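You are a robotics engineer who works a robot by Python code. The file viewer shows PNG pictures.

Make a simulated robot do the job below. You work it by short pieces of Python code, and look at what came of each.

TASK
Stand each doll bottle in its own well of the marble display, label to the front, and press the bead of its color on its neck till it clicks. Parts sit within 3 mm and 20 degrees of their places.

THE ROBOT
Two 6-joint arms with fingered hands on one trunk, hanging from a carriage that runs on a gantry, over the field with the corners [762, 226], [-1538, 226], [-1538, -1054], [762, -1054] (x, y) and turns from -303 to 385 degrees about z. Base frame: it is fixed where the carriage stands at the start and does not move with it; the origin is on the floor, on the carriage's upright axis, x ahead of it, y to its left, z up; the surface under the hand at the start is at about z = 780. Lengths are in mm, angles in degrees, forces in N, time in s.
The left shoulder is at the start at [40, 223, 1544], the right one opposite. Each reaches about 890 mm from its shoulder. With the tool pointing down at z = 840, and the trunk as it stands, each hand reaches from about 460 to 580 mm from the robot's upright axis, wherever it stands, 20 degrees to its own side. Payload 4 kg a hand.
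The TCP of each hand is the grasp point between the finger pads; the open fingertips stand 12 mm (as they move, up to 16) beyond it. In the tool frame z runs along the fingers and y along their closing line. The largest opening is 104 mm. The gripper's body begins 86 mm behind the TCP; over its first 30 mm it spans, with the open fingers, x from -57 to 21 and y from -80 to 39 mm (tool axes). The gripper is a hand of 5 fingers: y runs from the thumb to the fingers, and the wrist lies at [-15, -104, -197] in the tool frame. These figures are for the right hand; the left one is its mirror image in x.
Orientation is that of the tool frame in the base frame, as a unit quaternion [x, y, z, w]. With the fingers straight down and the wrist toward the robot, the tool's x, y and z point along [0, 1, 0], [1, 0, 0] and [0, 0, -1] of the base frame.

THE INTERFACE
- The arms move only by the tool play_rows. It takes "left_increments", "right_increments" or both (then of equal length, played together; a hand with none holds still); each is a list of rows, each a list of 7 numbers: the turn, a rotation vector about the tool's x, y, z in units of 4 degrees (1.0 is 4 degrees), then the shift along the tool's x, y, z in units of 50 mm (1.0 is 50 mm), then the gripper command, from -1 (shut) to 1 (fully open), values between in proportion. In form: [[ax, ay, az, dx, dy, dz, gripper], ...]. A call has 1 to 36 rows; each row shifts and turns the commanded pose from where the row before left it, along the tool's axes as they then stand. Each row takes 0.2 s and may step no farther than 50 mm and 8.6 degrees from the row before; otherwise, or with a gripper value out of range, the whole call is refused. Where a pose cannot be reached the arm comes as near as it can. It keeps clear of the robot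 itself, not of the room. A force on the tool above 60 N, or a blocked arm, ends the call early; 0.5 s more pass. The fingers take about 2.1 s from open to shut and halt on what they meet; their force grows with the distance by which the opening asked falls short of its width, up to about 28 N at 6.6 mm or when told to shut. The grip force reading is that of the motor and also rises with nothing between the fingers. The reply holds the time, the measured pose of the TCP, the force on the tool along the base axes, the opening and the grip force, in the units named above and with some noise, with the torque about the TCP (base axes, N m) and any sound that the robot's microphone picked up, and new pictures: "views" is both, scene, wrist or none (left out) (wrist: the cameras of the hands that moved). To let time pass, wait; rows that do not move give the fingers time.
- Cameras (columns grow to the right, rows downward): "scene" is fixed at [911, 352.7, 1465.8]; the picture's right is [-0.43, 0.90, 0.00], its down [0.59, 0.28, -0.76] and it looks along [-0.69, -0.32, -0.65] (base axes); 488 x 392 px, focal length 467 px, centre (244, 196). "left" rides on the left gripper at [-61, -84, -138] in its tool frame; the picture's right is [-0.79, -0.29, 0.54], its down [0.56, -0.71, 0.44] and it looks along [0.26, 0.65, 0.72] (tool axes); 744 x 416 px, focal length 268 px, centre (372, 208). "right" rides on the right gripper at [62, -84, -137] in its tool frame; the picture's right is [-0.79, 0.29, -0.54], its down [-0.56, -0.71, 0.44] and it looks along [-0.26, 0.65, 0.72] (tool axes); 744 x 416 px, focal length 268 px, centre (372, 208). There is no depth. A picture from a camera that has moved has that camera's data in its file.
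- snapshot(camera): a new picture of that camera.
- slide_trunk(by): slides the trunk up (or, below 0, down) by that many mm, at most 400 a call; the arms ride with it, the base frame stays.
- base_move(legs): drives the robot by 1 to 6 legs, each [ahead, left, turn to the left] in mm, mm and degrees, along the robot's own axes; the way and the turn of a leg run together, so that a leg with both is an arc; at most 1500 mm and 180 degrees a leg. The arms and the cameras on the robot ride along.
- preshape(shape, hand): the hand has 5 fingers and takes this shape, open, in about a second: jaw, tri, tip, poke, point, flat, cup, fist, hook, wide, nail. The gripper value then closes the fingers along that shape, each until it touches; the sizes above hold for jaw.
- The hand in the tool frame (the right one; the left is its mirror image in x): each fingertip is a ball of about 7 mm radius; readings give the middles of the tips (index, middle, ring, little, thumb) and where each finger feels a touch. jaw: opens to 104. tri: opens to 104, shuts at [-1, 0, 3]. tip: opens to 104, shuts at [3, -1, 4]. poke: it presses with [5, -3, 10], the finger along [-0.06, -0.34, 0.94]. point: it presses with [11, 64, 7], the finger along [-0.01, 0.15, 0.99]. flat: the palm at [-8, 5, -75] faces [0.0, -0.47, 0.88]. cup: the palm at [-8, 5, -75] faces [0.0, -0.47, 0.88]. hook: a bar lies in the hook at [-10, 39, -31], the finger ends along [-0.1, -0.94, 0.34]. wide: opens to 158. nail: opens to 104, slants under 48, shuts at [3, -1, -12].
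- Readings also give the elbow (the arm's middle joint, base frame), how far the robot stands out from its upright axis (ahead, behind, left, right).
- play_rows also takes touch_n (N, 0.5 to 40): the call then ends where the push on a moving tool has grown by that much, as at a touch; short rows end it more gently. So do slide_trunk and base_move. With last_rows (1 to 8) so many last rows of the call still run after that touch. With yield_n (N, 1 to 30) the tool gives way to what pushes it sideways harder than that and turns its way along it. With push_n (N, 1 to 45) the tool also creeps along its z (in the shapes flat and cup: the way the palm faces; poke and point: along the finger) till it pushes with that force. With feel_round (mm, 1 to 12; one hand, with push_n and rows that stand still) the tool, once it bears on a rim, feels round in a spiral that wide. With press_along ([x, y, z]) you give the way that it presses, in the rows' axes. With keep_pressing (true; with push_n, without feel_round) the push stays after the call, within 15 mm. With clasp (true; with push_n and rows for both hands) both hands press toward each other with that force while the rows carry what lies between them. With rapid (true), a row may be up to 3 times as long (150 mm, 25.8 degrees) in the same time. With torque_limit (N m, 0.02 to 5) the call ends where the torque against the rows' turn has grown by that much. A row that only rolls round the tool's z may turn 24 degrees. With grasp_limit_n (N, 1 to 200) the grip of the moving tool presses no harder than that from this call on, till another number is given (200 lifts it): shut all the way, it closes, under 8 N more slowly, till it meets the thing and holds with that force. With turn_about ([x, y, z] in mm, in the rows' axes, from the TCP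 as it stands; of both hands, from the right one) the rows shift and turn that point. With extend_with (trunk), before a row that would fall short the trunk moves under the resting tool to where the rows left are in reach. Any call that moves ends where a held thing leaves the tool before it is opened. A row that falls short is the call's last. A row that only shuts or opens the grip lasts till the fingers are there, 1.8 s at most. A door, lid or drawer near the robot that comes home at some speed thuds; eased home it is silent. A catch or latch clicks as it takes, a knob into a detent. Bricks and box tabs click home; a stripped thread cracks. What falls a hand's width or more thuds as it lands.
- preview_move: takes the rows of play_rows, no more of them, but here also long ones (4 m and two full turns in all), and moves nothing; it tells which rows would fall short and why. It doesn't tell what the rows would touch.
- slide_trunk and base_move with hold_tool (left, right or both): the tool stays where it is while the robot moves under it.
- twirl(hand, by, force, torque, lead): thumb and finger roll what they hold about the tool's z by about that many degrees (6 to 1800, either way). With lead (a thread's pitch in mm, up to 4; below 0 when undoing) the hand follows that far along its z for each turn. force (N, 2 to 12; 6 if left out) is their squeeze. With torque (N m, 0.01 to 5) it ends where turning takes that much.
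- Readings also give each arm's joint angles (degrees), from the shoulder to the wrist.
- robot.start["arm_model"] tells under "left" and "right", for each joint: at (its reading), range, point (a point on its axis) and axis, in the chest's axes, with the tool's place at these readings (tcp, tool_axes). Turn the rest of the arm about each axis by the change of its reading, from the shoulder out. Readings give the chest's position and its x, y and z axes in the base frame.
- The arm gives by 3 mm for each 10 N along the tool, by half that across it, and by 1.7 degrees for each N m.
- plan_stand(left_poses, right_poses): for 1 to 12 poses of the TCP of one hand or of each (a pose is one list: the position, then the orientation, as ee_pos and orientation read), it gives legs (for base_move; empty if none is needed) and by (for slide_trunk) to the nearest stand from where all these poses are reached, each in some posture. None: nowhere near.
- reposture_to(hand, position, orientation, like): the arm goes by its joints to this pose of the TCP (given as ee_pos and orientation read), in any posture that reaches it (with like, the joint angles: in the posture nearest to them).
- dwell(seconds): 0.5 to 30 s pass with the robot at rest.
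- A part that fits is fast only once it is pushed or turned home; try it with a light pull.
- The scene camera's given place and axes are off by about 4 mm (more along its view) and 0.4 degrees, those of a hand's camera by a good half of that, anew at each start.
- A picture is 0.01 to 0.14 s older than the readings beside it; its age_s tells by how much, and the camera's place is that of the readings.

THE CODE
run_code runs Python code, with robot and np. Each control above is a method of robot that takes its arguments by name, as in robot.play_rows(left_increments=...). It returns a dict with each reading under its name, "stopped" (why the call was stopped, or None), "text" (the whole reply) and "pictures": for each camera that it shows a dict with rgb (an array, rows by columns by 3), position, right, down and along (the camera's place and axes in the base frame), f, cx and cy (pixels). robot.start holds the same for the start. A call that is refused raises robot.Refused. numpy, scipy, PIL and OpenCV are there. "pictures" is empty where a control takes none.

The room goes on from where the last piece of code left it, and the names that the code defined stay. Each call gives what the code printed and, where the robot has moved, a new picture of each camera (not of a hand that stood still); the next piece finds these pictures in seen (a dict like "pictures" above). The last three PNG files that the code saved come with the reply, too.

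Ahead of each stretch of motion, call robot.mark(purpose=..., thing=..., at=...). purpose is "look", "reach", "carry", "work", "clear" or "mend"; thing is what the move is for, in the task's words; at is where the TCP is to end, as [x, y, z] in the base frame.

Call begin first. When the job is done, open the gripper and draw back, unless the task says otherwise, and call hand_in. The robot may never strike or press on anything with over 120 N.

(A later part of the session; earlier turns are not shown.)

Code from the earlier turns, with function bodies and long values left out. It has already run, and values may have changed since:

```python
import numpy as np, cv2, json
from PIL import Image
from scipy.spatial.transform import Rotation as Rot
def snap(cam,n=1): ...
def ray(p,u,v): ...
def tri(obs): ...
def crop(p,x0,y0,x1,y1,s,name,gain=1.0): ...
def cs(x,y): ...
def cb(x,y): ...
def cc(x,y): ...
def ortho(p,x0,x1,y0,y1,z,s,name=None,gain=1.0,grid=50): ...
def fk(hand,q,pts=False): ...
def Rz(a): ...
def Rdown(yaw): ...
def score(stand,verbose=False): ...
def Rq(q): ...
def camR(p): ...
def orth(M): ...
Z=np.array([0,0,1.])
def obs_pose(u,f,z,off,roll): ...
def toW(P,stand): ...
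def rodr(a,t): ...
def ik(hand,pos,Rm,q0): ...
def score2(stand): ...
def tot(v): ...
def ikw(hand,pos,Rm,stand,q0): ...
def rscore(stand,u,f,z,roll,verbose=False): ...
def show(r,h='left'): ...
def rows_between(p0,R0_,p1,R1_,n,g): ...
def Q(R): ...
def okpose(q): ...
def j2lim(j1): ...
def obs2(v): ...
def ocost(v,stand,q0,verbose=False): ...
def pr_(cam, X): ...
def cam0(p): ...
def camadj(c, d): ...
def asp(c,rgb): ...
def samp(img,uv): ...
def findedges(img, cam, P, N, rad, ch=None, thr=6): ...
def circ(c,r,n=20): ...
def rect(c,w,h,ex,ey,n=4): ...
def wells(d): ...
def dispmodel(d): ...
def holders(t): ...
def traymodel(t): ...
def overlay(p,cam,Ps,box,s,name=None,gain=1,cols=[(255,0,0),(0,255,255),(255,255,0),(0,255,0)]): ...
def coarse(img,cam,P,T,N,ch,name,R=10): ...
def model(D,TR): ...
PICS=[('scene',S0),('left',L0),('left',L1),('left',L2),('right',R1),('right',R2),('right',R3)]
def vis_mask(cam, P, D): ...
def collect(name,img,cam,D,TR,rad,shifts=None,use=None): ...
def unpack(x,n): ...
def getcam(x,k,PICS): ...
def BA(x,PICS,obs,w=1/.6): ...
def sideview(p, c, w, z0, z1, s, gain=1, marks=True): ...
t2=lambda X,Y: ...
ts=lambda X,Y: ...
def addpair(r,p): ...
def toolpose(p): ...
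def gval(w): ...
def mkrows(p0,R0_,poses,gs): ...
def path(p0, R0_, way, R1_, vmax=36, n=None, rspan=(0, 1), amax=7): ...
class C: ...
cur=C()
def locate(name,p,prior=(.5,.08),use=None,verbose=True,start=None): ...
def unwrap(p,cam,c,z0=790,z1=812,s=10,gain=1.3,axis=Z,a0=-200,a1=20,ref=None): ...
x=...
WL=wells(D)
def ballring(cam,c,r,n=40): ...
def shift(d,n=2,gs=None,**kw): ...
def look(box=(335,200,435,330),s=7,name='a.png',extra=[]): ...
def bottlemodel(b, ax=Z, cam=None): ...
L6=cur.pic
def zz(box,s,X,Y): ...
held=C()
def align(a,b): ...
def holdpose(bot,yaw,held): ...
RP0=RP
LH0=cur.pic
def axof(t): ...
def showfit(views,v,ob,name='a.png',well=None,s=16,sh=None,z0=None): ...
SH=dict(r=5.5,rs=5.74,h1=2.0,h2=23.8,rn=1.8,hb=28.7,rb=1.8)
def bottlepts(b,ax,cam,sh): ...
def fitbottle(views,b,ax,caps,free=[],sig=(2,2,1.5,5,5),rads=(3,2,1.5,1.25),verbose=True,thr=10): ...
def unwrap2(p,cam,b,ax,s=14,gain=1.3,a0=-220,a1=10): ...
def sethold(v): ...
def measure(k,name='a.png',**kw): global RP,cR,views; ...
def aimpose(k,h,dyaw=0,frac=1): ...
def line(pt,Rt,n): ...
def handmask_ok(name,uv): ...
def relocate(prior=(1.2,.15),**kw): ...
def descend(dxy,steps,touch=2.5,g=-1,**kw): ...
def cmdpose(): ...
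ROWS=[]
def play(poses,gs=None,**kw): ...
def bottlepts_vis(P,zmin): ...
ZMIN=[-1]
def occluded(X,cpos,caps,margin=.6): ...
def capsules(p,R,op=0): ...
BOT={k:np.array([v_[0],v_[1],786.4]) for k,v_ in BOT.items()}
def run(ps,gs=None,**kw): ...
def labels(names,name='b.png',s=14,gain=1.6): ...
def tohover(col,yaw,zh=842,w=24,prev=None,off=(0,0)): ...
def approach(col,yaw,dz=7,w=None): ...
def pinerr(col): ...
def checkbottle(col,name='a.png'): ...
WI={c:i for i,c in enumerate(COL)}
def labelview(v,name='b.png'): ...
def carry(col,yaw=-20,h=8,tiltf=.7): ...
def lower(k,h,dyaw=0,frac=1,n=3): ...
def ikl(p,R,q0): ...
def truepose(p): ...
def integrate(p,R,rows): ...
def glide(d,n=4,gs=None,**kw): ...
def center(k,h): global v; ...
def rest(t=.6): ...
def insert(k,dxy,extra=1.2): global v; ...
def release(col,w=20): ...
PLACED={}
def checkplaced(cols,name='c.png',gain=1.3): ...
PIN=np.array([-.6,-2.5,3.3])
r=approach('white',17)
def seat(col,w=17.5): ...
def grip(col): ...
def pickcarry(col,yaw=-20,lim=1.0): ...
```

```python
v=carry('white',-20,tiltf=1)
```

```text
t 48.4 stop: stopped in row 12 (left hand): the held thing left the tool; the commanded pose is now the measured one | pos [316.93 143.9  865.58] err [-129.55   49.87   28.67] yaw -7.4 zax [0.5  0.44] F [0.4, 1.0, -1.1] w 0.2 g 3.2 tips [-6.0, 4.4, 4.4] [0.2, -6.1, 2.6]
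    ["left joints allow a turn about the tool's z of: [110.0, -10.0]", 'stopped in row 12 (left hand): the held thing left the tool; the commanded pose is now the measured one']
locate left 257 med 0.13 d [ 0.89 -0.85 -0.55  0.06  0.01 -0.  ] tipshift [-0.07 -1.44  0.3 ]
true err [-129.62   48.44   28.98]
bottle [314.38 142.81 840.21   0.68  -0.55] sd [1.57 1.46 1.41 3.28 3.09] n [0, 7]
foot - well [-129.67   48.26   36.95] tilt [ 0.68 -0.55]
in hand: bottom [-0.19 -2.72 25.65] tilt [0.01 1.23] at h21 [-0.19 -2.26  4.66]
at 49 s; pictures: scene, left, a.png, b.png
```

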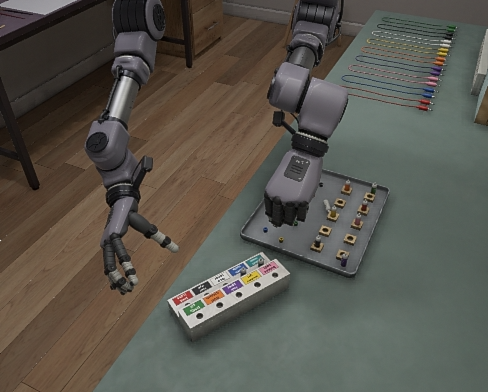

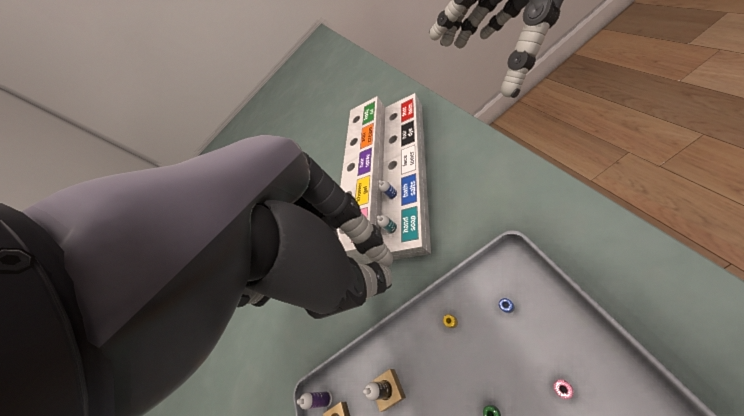

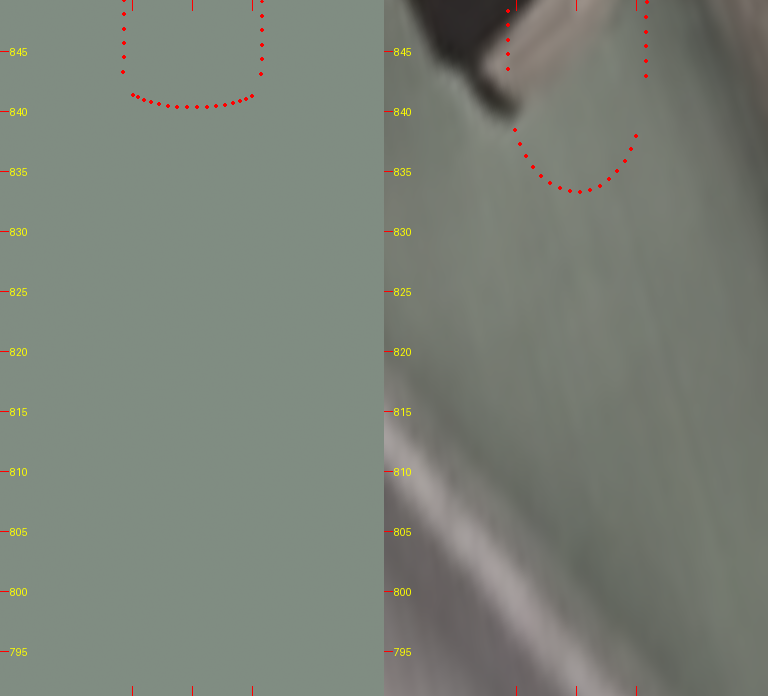

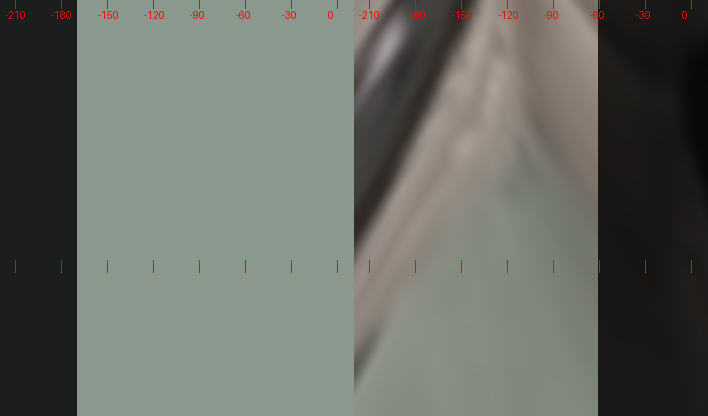

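```python
S4=snap('scene',8);cS=getcam(x,0,PICS)
crop(S4,295,170,385,270,11,'a.png',1.5)
ortho(asp(cS,S4['rgb']),40,320,80,310,792,4,'b.png',1.5,grid=20)
print(r['text'])
```

```text
clock: 43.3
left_ee_pos: [130.3, 212.7, 818.7]
left_orientation: [0.595, 0.803, -0.001, 0.001]
left_contact_force: [-0.5, 0.3, -0.2]
left_torque: [-0.03, 0.02, 0.0]
left_grip_width: 21.2
left_grasp_force: 0.1
left_shape: tip
left_fingertips: [[-7.8, 16.8, 3.9], [10.1, -4.4, -47.1], [26.5, -6.7, -56.5], [41.4, -9.7, -62.2], [0.8, -19.7, 2.9]]
left_joint angles: [-38.5, 5.8, 0.0, 108.0, -4.7, -33.3, 15.4]
left_elbow: [-244.7, 93.8, 1140.3]
right_ee_pos: [469.8, -38.9, 817.3]
right_orientation: [0.624, 0.611, 0.406, -0.268]
right_contact_force: [-0.4, -0.1, -0.8]
right_torque: [-0.02, -0.02, 0.0]
right_grip_width: 103.8
right_grasp_force: 0.1
right_shape: jaw
right_fingertips: [[11.1, 58.3, 3.0], [-9.6, 60.0, 4.0], [-31.8, 59.4, -0.1], [-56.0, 54.7, -17.9], [-0.4, -58.7, 2.7]]
right_joint angles: [9.5, -9.2, 0.0, 56.2, 88.3, -22.6, -45.0]
right_elbow: [99.3, -277.8, 1100.4]
left joints allow a turn about the tool's z of: [150.0, -70.0]
trunk travel left (down, up): [-683.0, 117.0]
robot x, y, heading: [-58.3, -133.0, 10.1]
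stands out: [599.0, 215.0, 375.0, 287.0]
chest position: [-52.5, -134.3, 1429.7]
chest axes: [[0.9851, 0.1721, 0.0], [-0.1721, 0.9851, 0.0], [0.0, 0.0, 1.0]]
at 49 s; pictures: a.png, b.png
```

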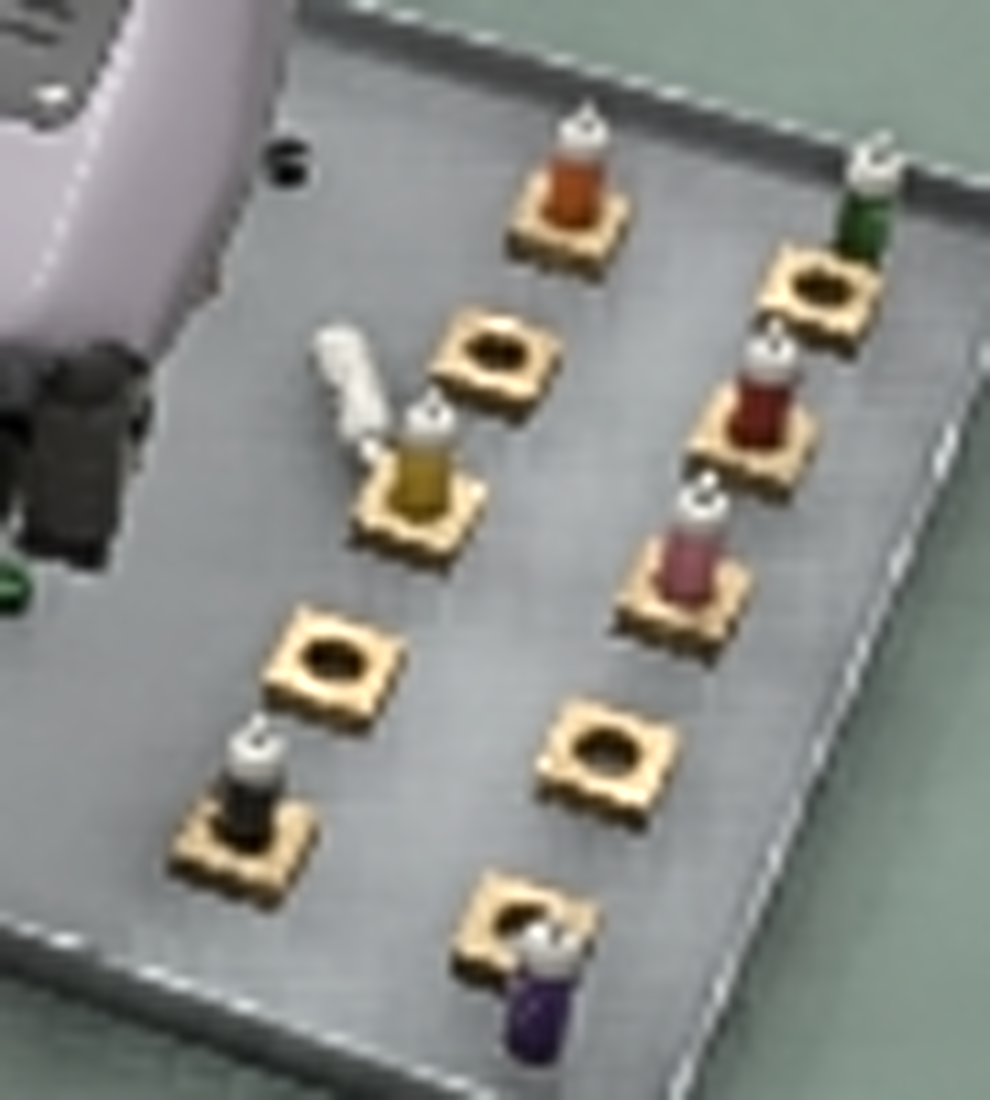

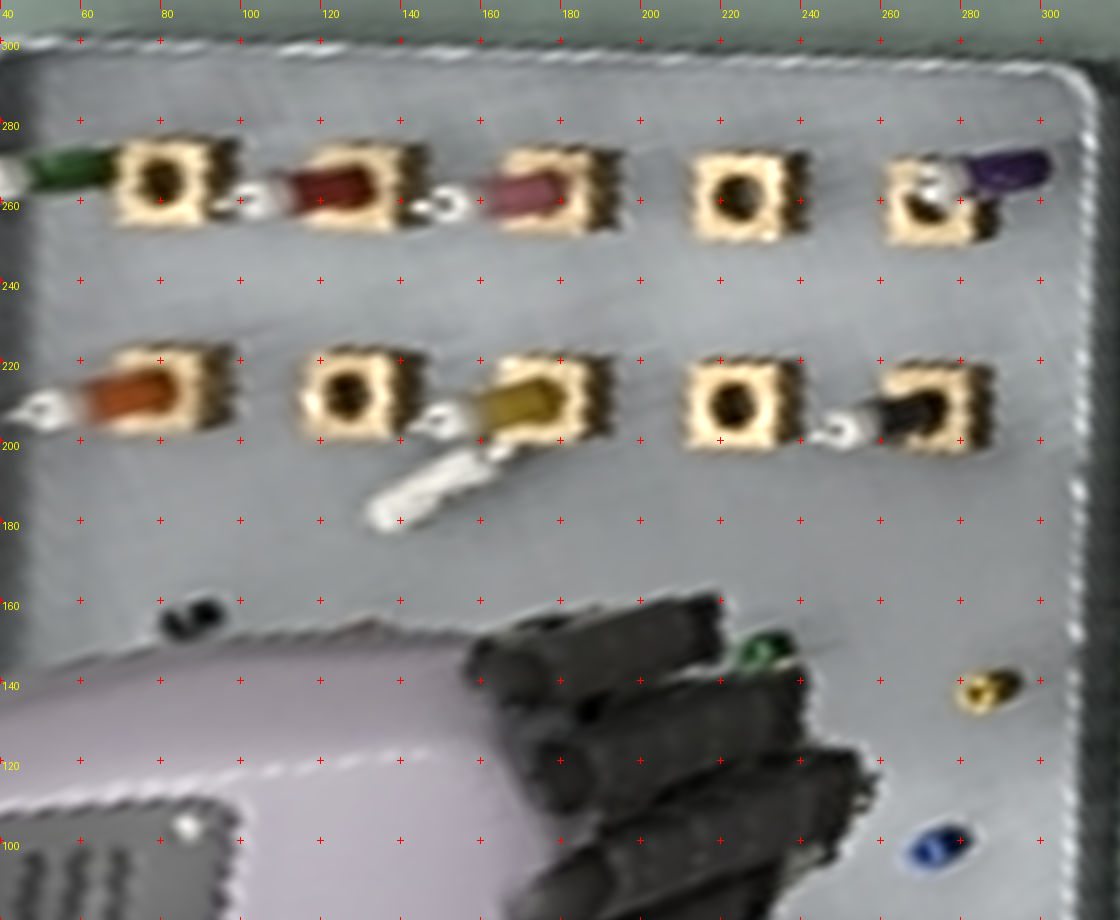

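```python
crop(RP0,0,60,300,416,3,'a.png',1.3)
crop(S4,255,130,335,240,9,'b.png',1.8)
print(cur.r['left_fingertips'])
for nm,p in [('L6 teal',L6)]: pass
pics=[e for e in ROWS if e['rows'] and len(e['rows'])==1 and e['rows'][0][6]==-1]
Image.fromarray(np.hstack([crop(p,345,235,415,310,8,None,1.3) for p in [L6,pics[0]['pic'],pics[1]['pic']]])).save('c.png')
```

```text
[[-6.0, 4.4, 4.4], [9.7, -3.2, -48.2], [26.1, -7.5, -56.0], [41.7, -9.6, -62.4], [0.2, -6.1, 2.6]]
at 49 s; pictures: a.png, b.png, c.png
```

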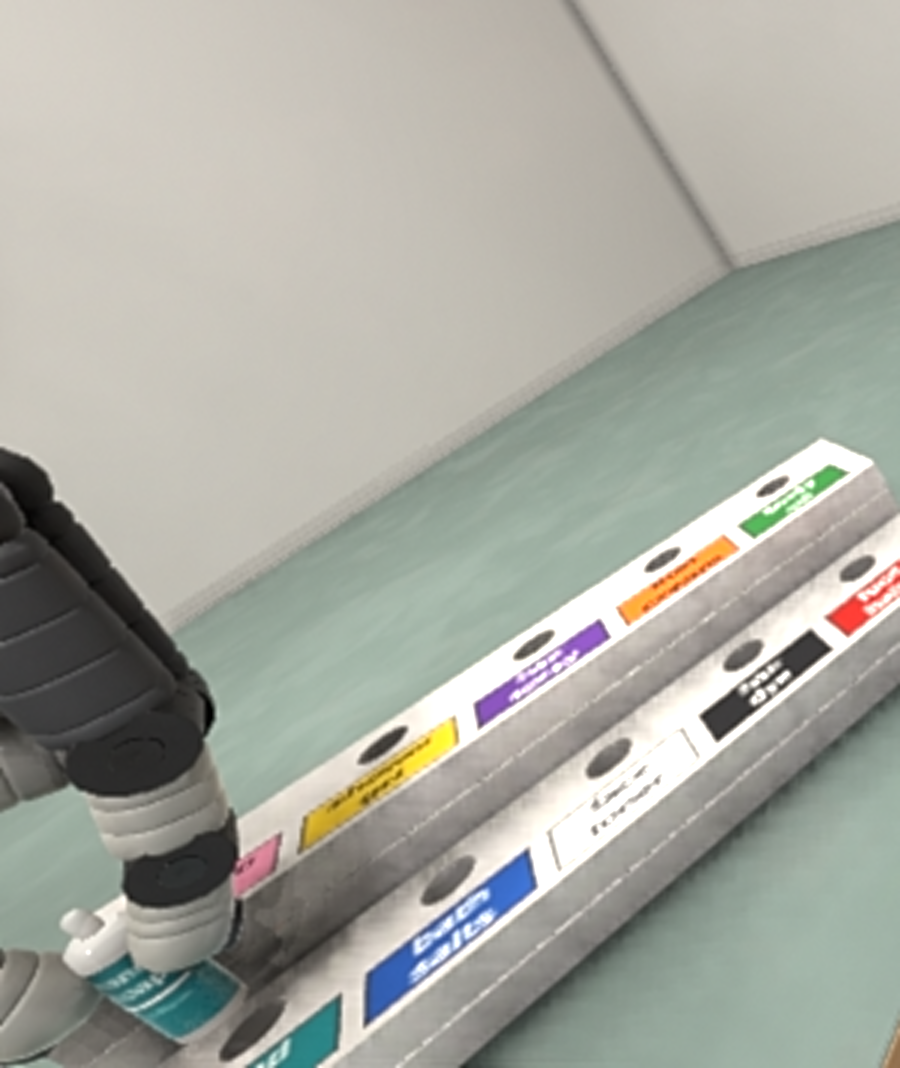

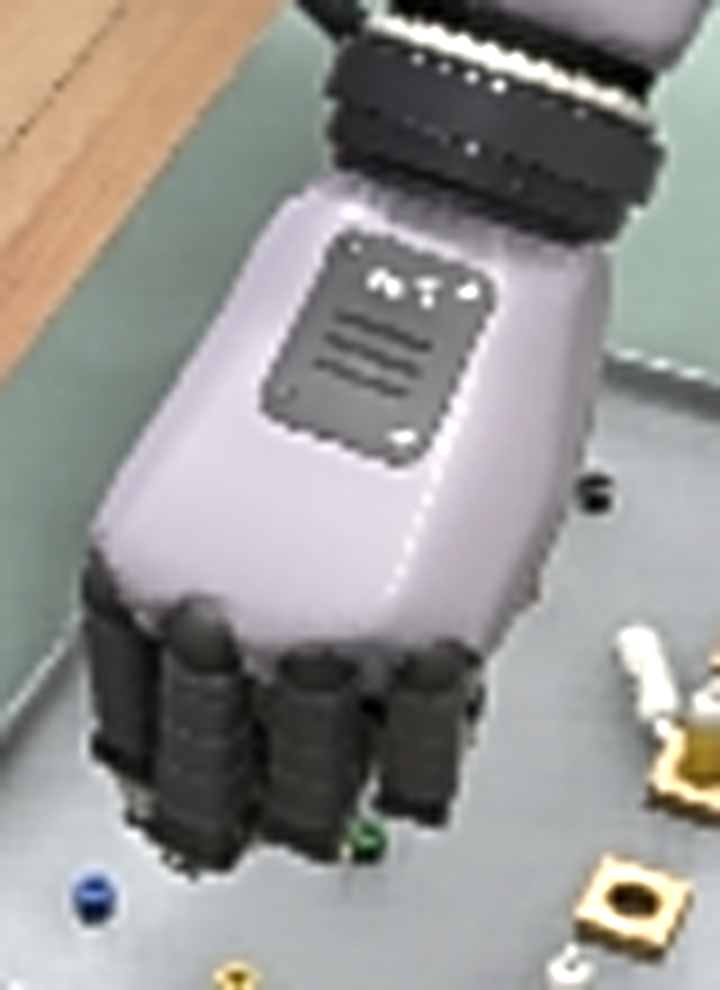

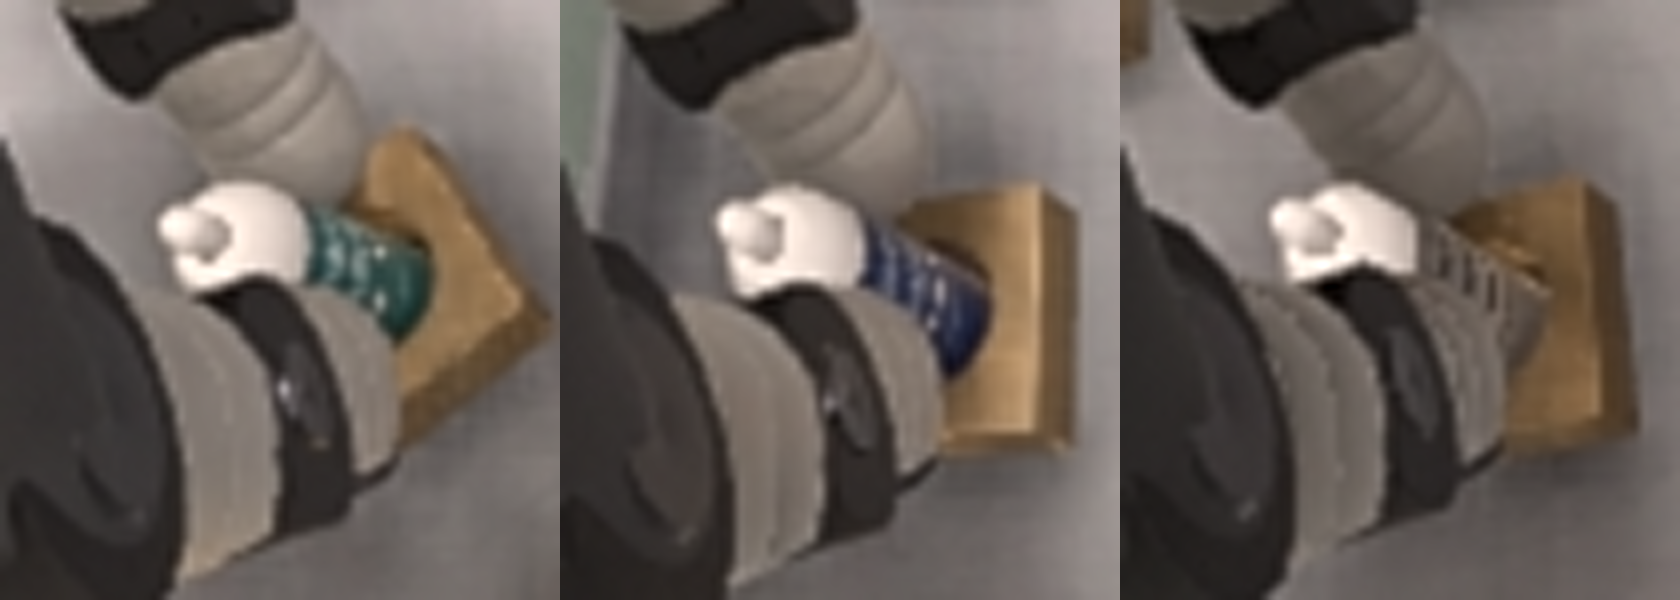

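```python
p_,R_=truepose(LH0);pp=asp(RP0['cam'],None)
def ontool(u,v,xt):
    o,d=ray(pp,u,v);o=R_.T@(o-p_);d=R_.T@d;return o+d*(xt-o[0])/d[0]
for n_,u,v_,xt in [('idx PIP',135,755,-15),('idx DIP',178,872,-13),('idx tip',170,950,-7),('mid low',45,795,10),('mid low2',0,805,10),('mid PIP outer',212,715,10),('ring?',212,715,30),('idx nail',230,945,-6)]:
    print(n_,ontool(u/3,60+v_/3,xt))
pS=asp(cS,None)
def ontoolS(u,v,yt):
    o,d=ray(pS,u,v);o=cur.R.T@(o-cur.p);d=cur.R.T@d;return o+d*(yt-o[1])/d[1]
for n_,X_,Y_ in [('idx PIP low',125,765),('mid',205,868),('ring',300,858),('little',410,825)]:
    print(n_,[ontoolS(*zz((255,130),9,X_,Y_),yt) for yt in (30,40)])
```

```text
idx PIP [-15.    21.4  -34.61]
idx DIP [-13.    12.71 -10.62]
idx tip [-7.    2.68  4.56]
mid low [ 10.     5.88 -28.02]
mid low2 [ 10.     1.62 -30.53]
mid PIP outer [ 10.    28.66 -25.28]
ring? [ 30.    26.29 -18.38]
idx nail [-6.    7.46 11.82]
idx PIP low [array([ -6.67,  30.  , -40.06]), array([ -1.16,  40.  , -50.44])]
mid [array([ 12.07,  30.  , -22.05]), array([ 17.22,  40.  , -32.77])]
ring [array([ 32.28,  30.  , -35.09]), array([ 37.05,  40.  , -45.57])]
little [array([ 54.24,  30.  , -54.8 ]), array([ 58.6,  40. , -64.9])]
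at 49 s; pictures: none, as the robot has not moved
```

```python
_Rdown=Rdown
PITCH=Rot.from_euler('x',-4,degrees=True).as_matrix()
def Rdown(yaw): return _Rdown(yaw)@PITCH
print(Rdown(0))
ZG=806.2;ZMIN[0]=793
for yw in (25,33,40):
    Rg=Rdown(yw);pt=np.array([*BOT['black'][:2],ZG])-Rg@PIN
    print(yw,ikl(pt,Rg,cur.r['left_joint angles']),robot.preview_move(left_increments=mkrows(cur.p,cur.R,line(pt,Rg,8),[0]*8))['text'].split('\n')[0])
for yw in (-20,-26,-31):
  for k in (3,4):
    for h in (0,45):
        Rg=Rdown(yw);pt=WL[k]+[0,0,11+h]-Rg@PIN
        print(k,h,yw,ikl(pt,Rg,cur.r['left_joint angles']),robot.preview_move(left_increments=mkrows(cur.p,cur.R,line(pt,Rg,8),[0]*8))['text'].split('\n')[0])
```

```text
[[ 0.    1.    0.07]
 [ 1.    0.    0.  ]
 [ 0.    0.07 -1.  ]]
25 [-17.06  -2.68   0.    91.78 -19.5  -35.89  25.22] every row is in reach
33 [-16.52  -4.54   0.    89.64 -29.76 -37.2   38.43] every row is in reach
40 [-15.81  -5.95   0.    87.82 -37.4  -39.51  49.03] every row is in reach
3 0 -20 [ 16.8  -10.59   0.    62.76  13.15 -44.23 -36.65] every row is in reach
3 45 -20 [ 14.69 -11.89   0.    73.72  10.12 -52.91 -34.13] left hand would fall short: row 7, 8 (row 7: the arm would meet the robot's body; short by 5.0 mm and 0.0 degrees; another posture of the arm reaches the last pose; with extend_with the robot looks for a place from which the rows are in reach)
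4 0 -20 [ 23.63 -12.32   0.    51.67  11.21 -39.49 -35.01] left hand would fall short: row 6, 7, 8 (row 6: the arm would meet the robot's body; short by 14.0 mm and 1.0 degrees; another posture of the arm reaches the last pose; with extend_with the robot looks for a place from which the rows are in reach)
4 45 -20 [ 20.6  -13.71   0.    64.31   7.84 -49.03 -32.48] left hand would fall short: row 5, 6, 7, 8 (row 5: the arm would meet the robot's body; short by 15.0 mm and 1.0 degrees; another posture of the arm reaches the last pose; with extend_with the robot looks for a place from which the rows are in reach)
3 0 -26 [ 18.21  -9.24   0.    61.92  18.87 -47.43 -44.43] every row is in reach
3 45 -26 [ 15.99 -10.42   0.    73.03  15.47 -55.93 -40.95] every row is in reach
4 0 -26 [ 25.21 -11.04   0.    50.58  17.53 -42.57 -43.68] every row is in reach
4 45 -26 [ 21.98 -12.34   0.    63.54  13.51 -51.97 -39.91] left hand would fall short: row 6, 7, 8 (row 6: the arm would meet the robot's body; short by 7.0 mm and 1.0 degrees; another posture of the arm reaches the last pose; with extend_with the robot looks for a place from which the rows are in reach)
3 0 -31 [ 19.6   -8.18   0.    60.7   23.07 -50.11 -50.48] every row is in reach
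3 45 -31 [ 17.25  -9.26   0.    72.06  19.5  -58.49 -46.32] every row is in reach
4 0 -31 [ 26.82 -10.01   0.    48.96  22.18 -45.09 -50.4 ] every row is in reach
4 45 -31 [ 23.33 -11.24   0.    62.4   17.76 -54.44 -45.73] every row is in reach
at 49 s; pictures: scene
```

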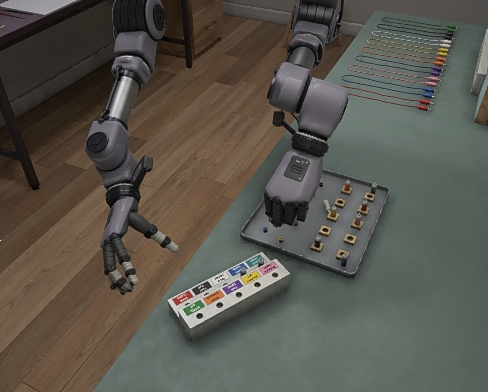

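```python
Rg=Rdown(25);pt=np.array([*BOT['black'][:2],840])-Rg@PIN
ps=path(cur.p,cur.R,[pt+[8,-8,12],pt],Rg,n=8,rspan=(0,.95))
robot.mark(purpose='reach',thing='black doll bottle',at=[*BOT['black'][:2].tolist(),ZG+3.3])
r=run(ps,gval(24))
labels(['black','yellow','purple'],gain=2,s=16)
crop(cur.pic,300,150,560,416,4,'a.png',1.2);
```

```text
t 50.6 stop: None | pos [269.57 210.06 842.62] err [-4.39  1.02 -0.85] yaw 25.1 zax [3.52 1.83] F [1.0, -0.4, 0.7] w 24.1 g 0.0 tips [-7.2, 17.2, 4.0] [0.0, -19.8, 3.2]
    ["left joints allow a turn about the tool's z of: [150.0, -40.0]"]
locate left 309 med 0.11 d [-1.   -0.52  0.38  0.08 -0.03 -0.03] tipshift [0.76 0.95 0.69]
true err [-3.63  1.97 -0.16]
at 51 s; pictures: scene, left, b.png, a.png
```

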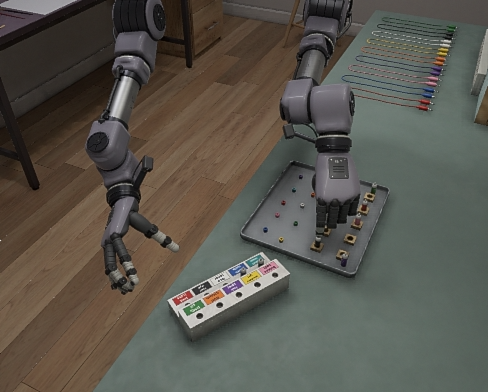

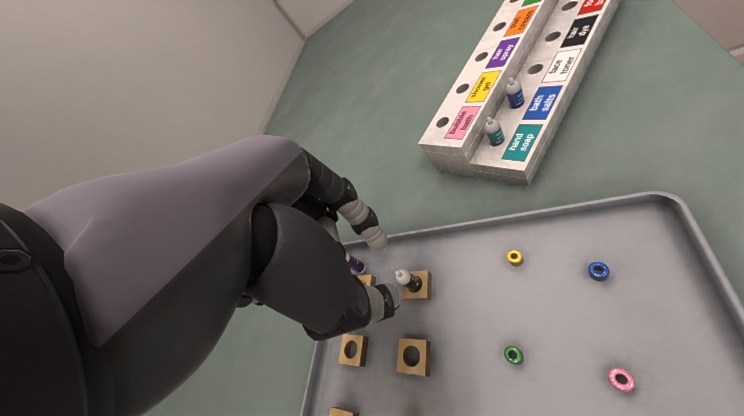

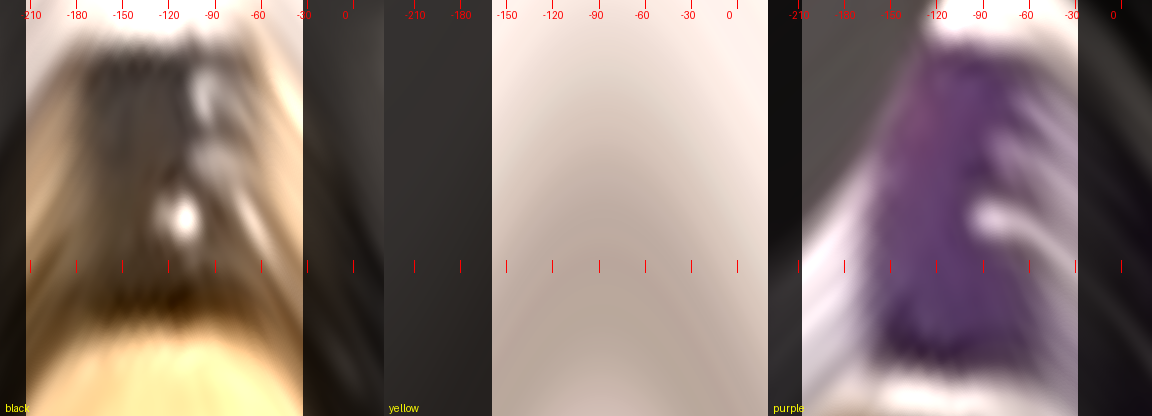

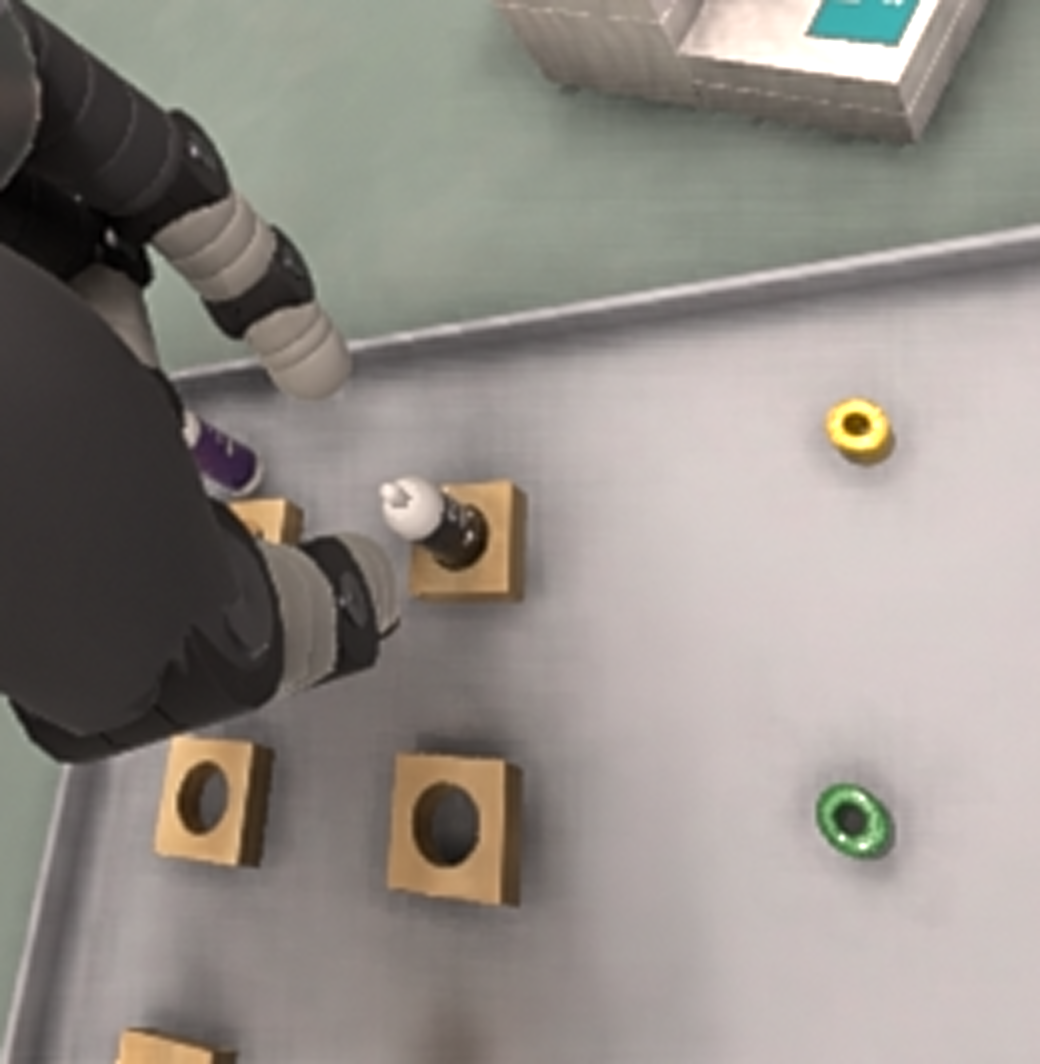

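```python
r=approach('black',19);print(pinerr('black'));vv=checkbottle('black')
def grip(col):
    r=shift([0,0,0],1,-1,grasp_limit_n=5)
    hb=cur.R.T@(BOT[col]-cur.p);pc=np.array([-.3,-2.5,3.3]);a=np.array([.005,.07,-1]);a/=np.linalg.norm(a)
    hgt=(cur.p+cur.R@pc)[2]-786.4
    held.a=a;held.b=pc-a*hgt
    im=look(s=6,name='c.png',extra=[bottlepts(cur.p+cur.R@held.b,cur.R@held.a,cur.cam,SH)[0]])
    ok=3.6<r['left_grip_width']<7.5 and r['left_grasp_force']>2.5 and hgt<21
    print('grip ok',ok,'pinch height',hgt);return ok
seat('black');e=pinerr('black')
if np.linalg.norm(e[:2])<1 and e[2]>-1: grip('black')
```

```text
t 51.7 stop: None | pos [275.73 207.4  816.85] err [ 1.62 -1.45  0.18] yaw 19.1 zax [3.74 1.37] F [-0.2, -0.9, 0.2] w 24.1 g 0.2 tips [-7.2, 17.2, 4.0] [0.0, -19.8, 3.2]
    ["left joints allow a turn about the tool's z of: [180.0, -60.0]"]
locate left 264 med 0.12 d [-1.91 -0.64 -0.34  0.04 -0.03 -0.01] tipshift [0.39 1.28 1.7 ]
true err [ 2.01 -0.17  1.88]
[-2.02  0.18 -8.88]
bottle [272.05 207.39 786.4    0.     0.  ] sd [0.12 0.1  0.05 0.05 0.05] n [19]
black seen - assumed [-0.11 -0.16  0.  ]
t 53.0 stop: None | pos [271.97 208.35 807.27] err [-2.13 -0.5  -2.4 ] yaw 19.2 zax [3.8  1.28] F [0.9, 1.1, 0.0] w 15.5 g 0.1 tips [-7.4, 14.7, 3.9] [-0.1, -15.4, 3.0]
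    ["left joints allow a turn about the tool's z of: [180.0, -60.0]"]
locate left 241 med 0.13 d [ 0.12 -0.67  0.88  0.03 -0.01  0.04] tipshift [ 1.15  0.14 -0.26]
pinch err [0.98 0.37 2.66]
at 53 s; pictures: scene, left, a.png
```

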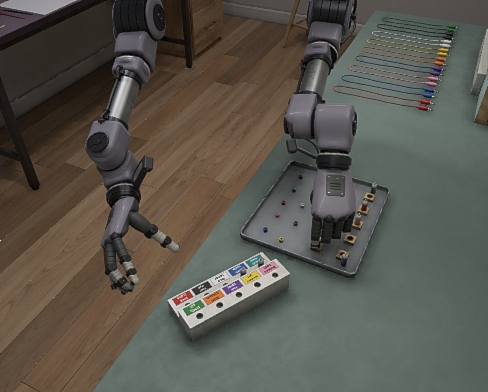

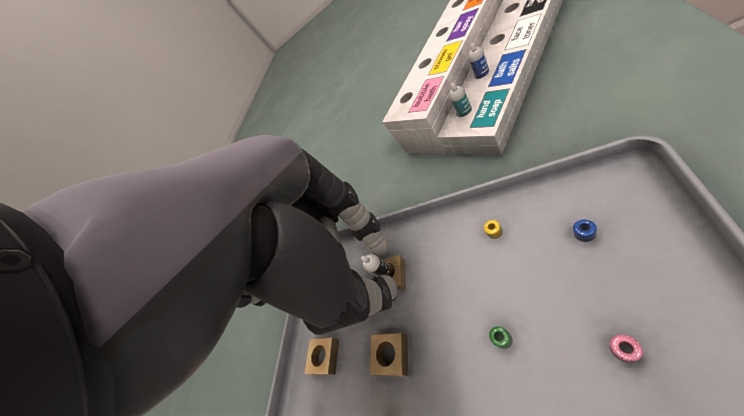

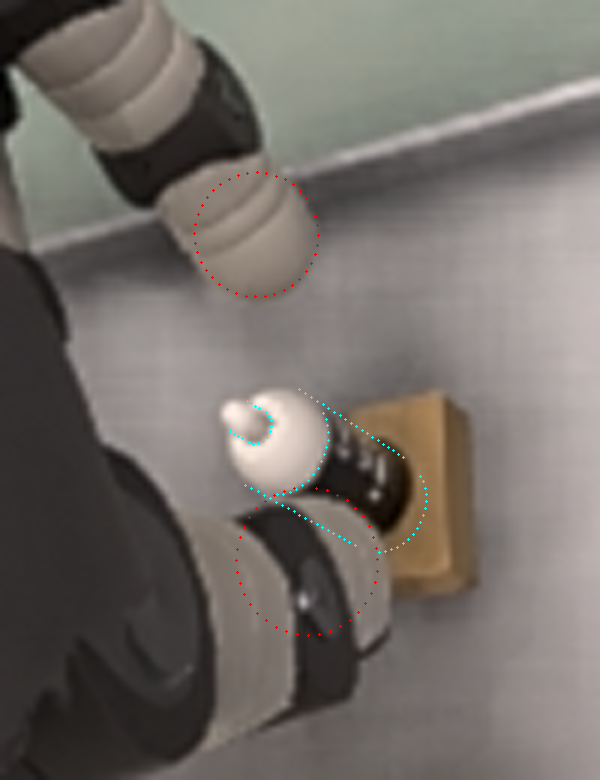

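```python
_play2=play
def play(poses,gs=None,settle=2,**kw):
    g_=cur.g if gs is None else gs
    if np.isscalar(g_): g_=[g_]*len(poses)
    if 'touch_n' in kw or 'push_n' in kw or len(poses)==1: settle=0
    return _play2(list(poses)+[poses[-1]]*settle,list(g_)+[g_[-1]]*settle,**kw)
glide(pinerr('black')*[.8,.8,.9],3);e=pinerr('black');print(e)
if np.linalg.norm(e[:2])<1 and abs(e[2])<1: grip('black')
```

```text
t 54.1 stop: None | pos [272.82 208.45 809.87] err [-1.09 -0.33  0.47] yaw 19.2 zax [3.77 1.24] F [0.1, 0.1, 0.0] w 17.2 g 0.0 tips [-7.4, 14.7, 3.9] [0.5, -17.0, 3.9]
    ['left_mean force: [-0.1, -0.1, 0.2]', 'right_mean force: [0.05, 0.11, 0.18]', "left joints allow a turn about the tool's z of: [180.0, -60.0]"]
locate left 248 med 0.13 d [ 0.47 -0.2   0.55 -0.02 -0.06  0.04] tipshift [ 0.42 -0.01 -0.44]
moved [ 0.12 -0.05  2.43] asked [0.78 0.29 2.39]
[0.86 0.42 0.23]
t 55.4 stop: None | pos [273.16 208.45 810.29] err [-0.09  0.01  0.86] yaw 19.2 zax [3.79 1.24] F [-1.0, -0.1, 1.6] w 0.9 g 3.1 tips [-5.8, 8.8, 5.5] [-0.4, -10.4, 4.4]
    ['left_mean force: [-0.06, -0.26, 0.48]', 'left_touch: [[-3.1, 4.0, 3.9], -, -, -, [0.7, -4.5, 4.9]]', 'right_mean force: [0.28, 0.15, -0.13]', "left joints allow a turn about the tool's z of: [180.0, -60.0]"]
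locate left 246 med 0.12 d [ 0.52  0.1   0.64 -0.01 -0.03  0.04] tipshift [ 0.25  0.01 -0.71]
moved [0.17 0.02 0.15] asked [0 0 0]
grip ok False pinch height 19.71491121552947
at 55 s; pictures: scene, left, c.png
```

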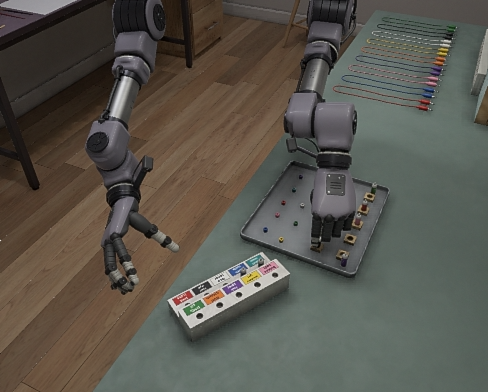

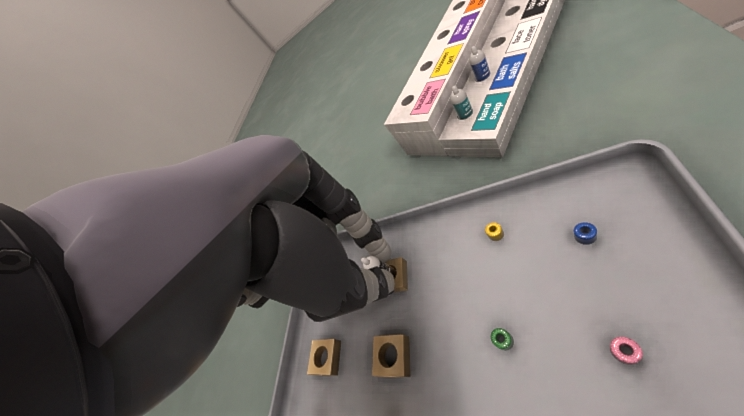

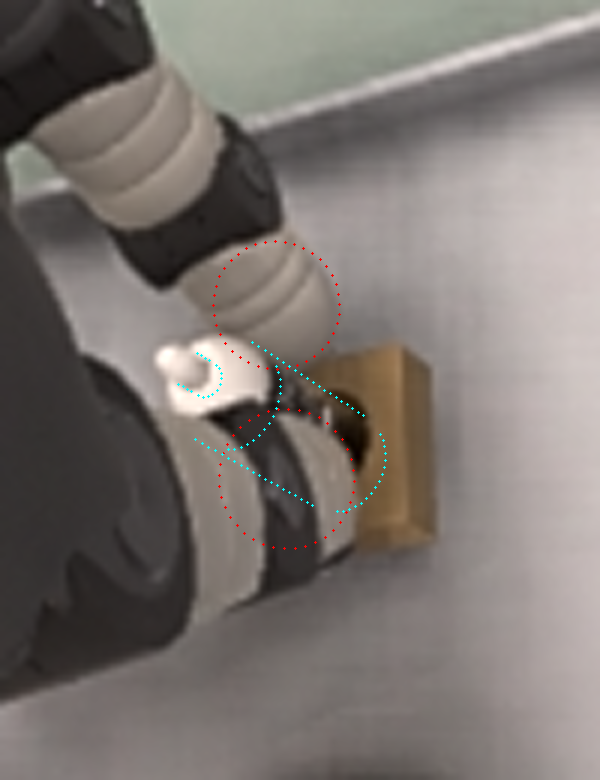

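```python
robot.mark(purpose='mend',thing='black doll bottle (grip anew, centred)',at=[*BOT['black'][:2].tolist(),ZG+3.3])
r=shift([0,0,0],1,gval(21))
ZMIN[0]=793;vv=checkbottle('black');labels(['black'],gain=2,s=16)
# triangulate the fingertip balls in the first hover pictures
p_,R_=truepose(LH0)
ims=[]
for p,c,box,s_ in [(RP0,RP0['cam'],(0,330,110,416),8),(LH0,LH0['cam'],(340,220,420,306),8)]:
    ims.append(np.array(overlay(p,c,[ballring(c,p_+R_@np.array([-7,6.4,4.4]),7),ballring(c,p_+R_@np.array([-.3,-14.2,2.8]),7)],box,s_,None,1.3)))
Image.fromarray(np.hstack(ims)).save('c.png')
```

```text
t 57.0 stop: None | pos [273.25 208.35 810.29] err [-0.16 -0.11  0.71] yaw 19.2 zax [3.79 1.24] F [0.1, 0.7, -0.4] w 21.4 g 0.0 tips [-7.0, 16.7, 4.1] [-0.2, -19.2, 2.7]
    ['left_mean force: [-0.06, -0.12, 0.24]', 'right_mean force: [-0.14, 0.1, 0.11]', "left joints allow a turn about the tool's z of: [180.0, -60.0]"]
locate left 247 med 0.11 d [ 0.36  0.06  0.53  0.01 -0.04  0.04] tipshift [ 0.28  0.09 -0.49]
moved [ 0.12 -0.03  0.21] asked [0 0 0]
bottle [271.84 207.71 786.4    0.    -0.  ] sd [0.09 0.09 0.05 0.05 0.05] n [40]
black seen - assumed [-0.33  0.17 -0.  ]
at 57 s; pictures: scene, left, a.png, b.png, c.png
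```

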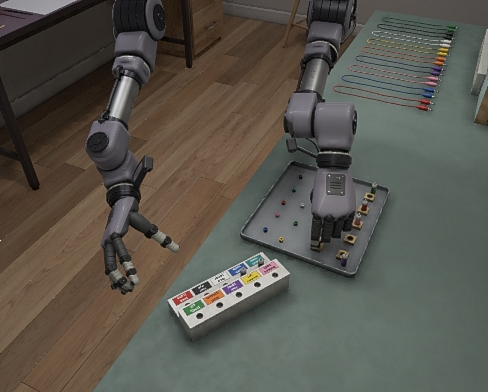

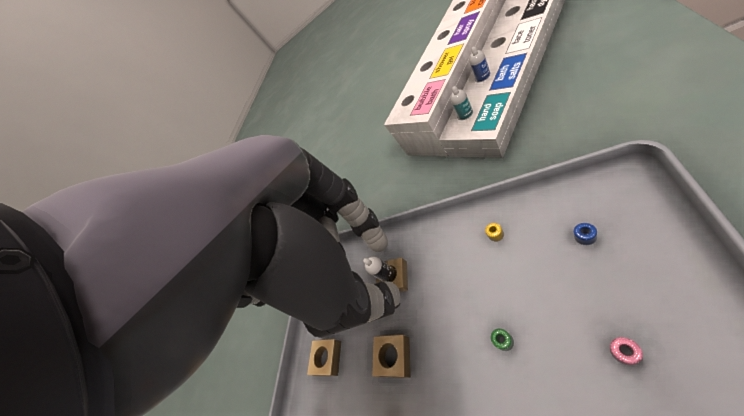

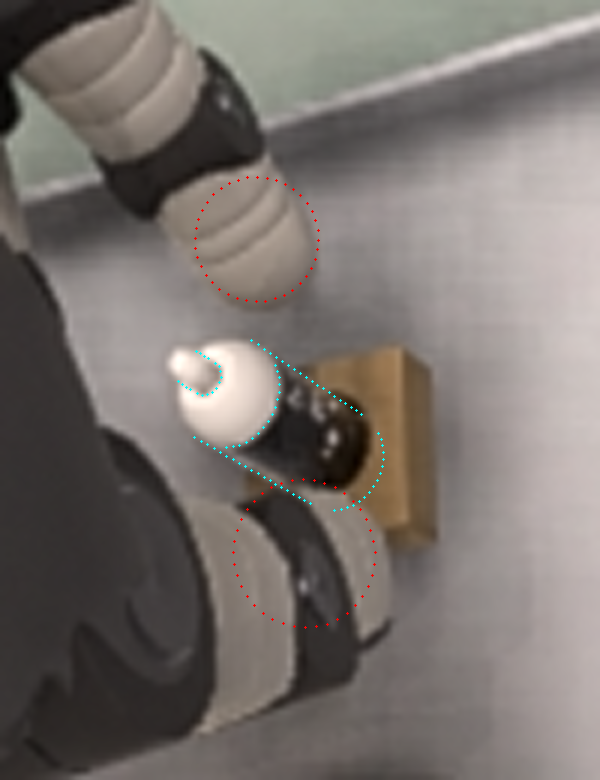

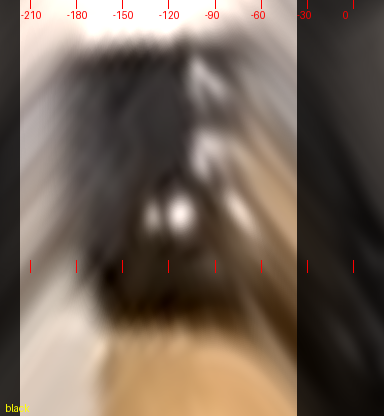

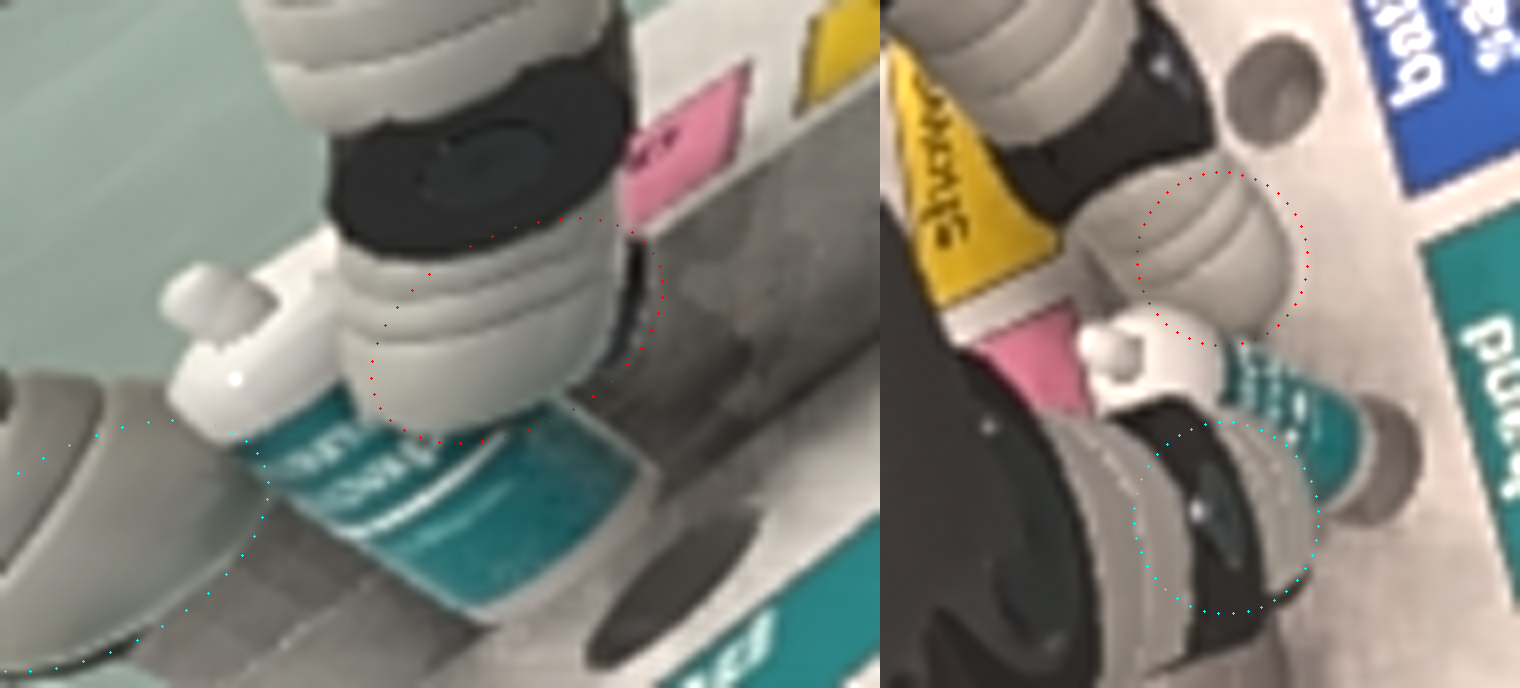

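```python
BOT['black'][:2]=vv[:2]
PIN=np.array([-3.3,-3.8,3.4]);ZG=806.5
def grip(col):
    r=shift([0,0,0],1,-1,grasp_limit_n=5)
    pc=PIN.copy();a=np.array([0,.07,-1]);a/=np.linalg.norm(a)
    hgt=(cur.p+cur.R@pc)[2]-786.4
    held.a=a;held.b=pc-a*hgt
    im=look(s=6,name='c.png',extra=[bottlepts(cur.p+cur.R@held.b,cur.R@held.a,cur.cam,SH)[0]])
    ok=5<r['left_grip_width']<11 and r['left_grasp_force']>2.5 and hgt<21.5
    print('grip ok',ok,'pinch height',hgt);return ok
glide(pinerr('black'),4,gval(17.5));e=pinerr('black');print(e)
if np.linalg.norm(e[:2])<.9 and abs(e[2])<1: grip('black')
```

```text
t 58.4 stop: None | pos [274.91 210.59 810.69] err [ 0.81 -1.41  0.53] yaw 19.3 zax [3.65 1.35] F [0.5, -0.5, 0.0] w 17.0 g 0.0 tips [-6.9, 15.1, 4.1] [-0.1, -17.1, 2.9]
    ['left_mean force: [0.14, 0.02, -0.35]', 'right_mean force: [0.1, -0.35, -0.03]', "left joints allow a turn about the tool's z of: [180.0, -70.0]"]
locate left 248 med 0.14 d [-0.92 -0.    0.82  0.13 -0.   -0.01] tipshift [0.83 1.07 0.1 ]
moved [2.2  3.22 1.  ] asked [0.57 3.56 0.36]
[-1.63  0.34 -0.63]
at 58 s; pictures: scene, left
```

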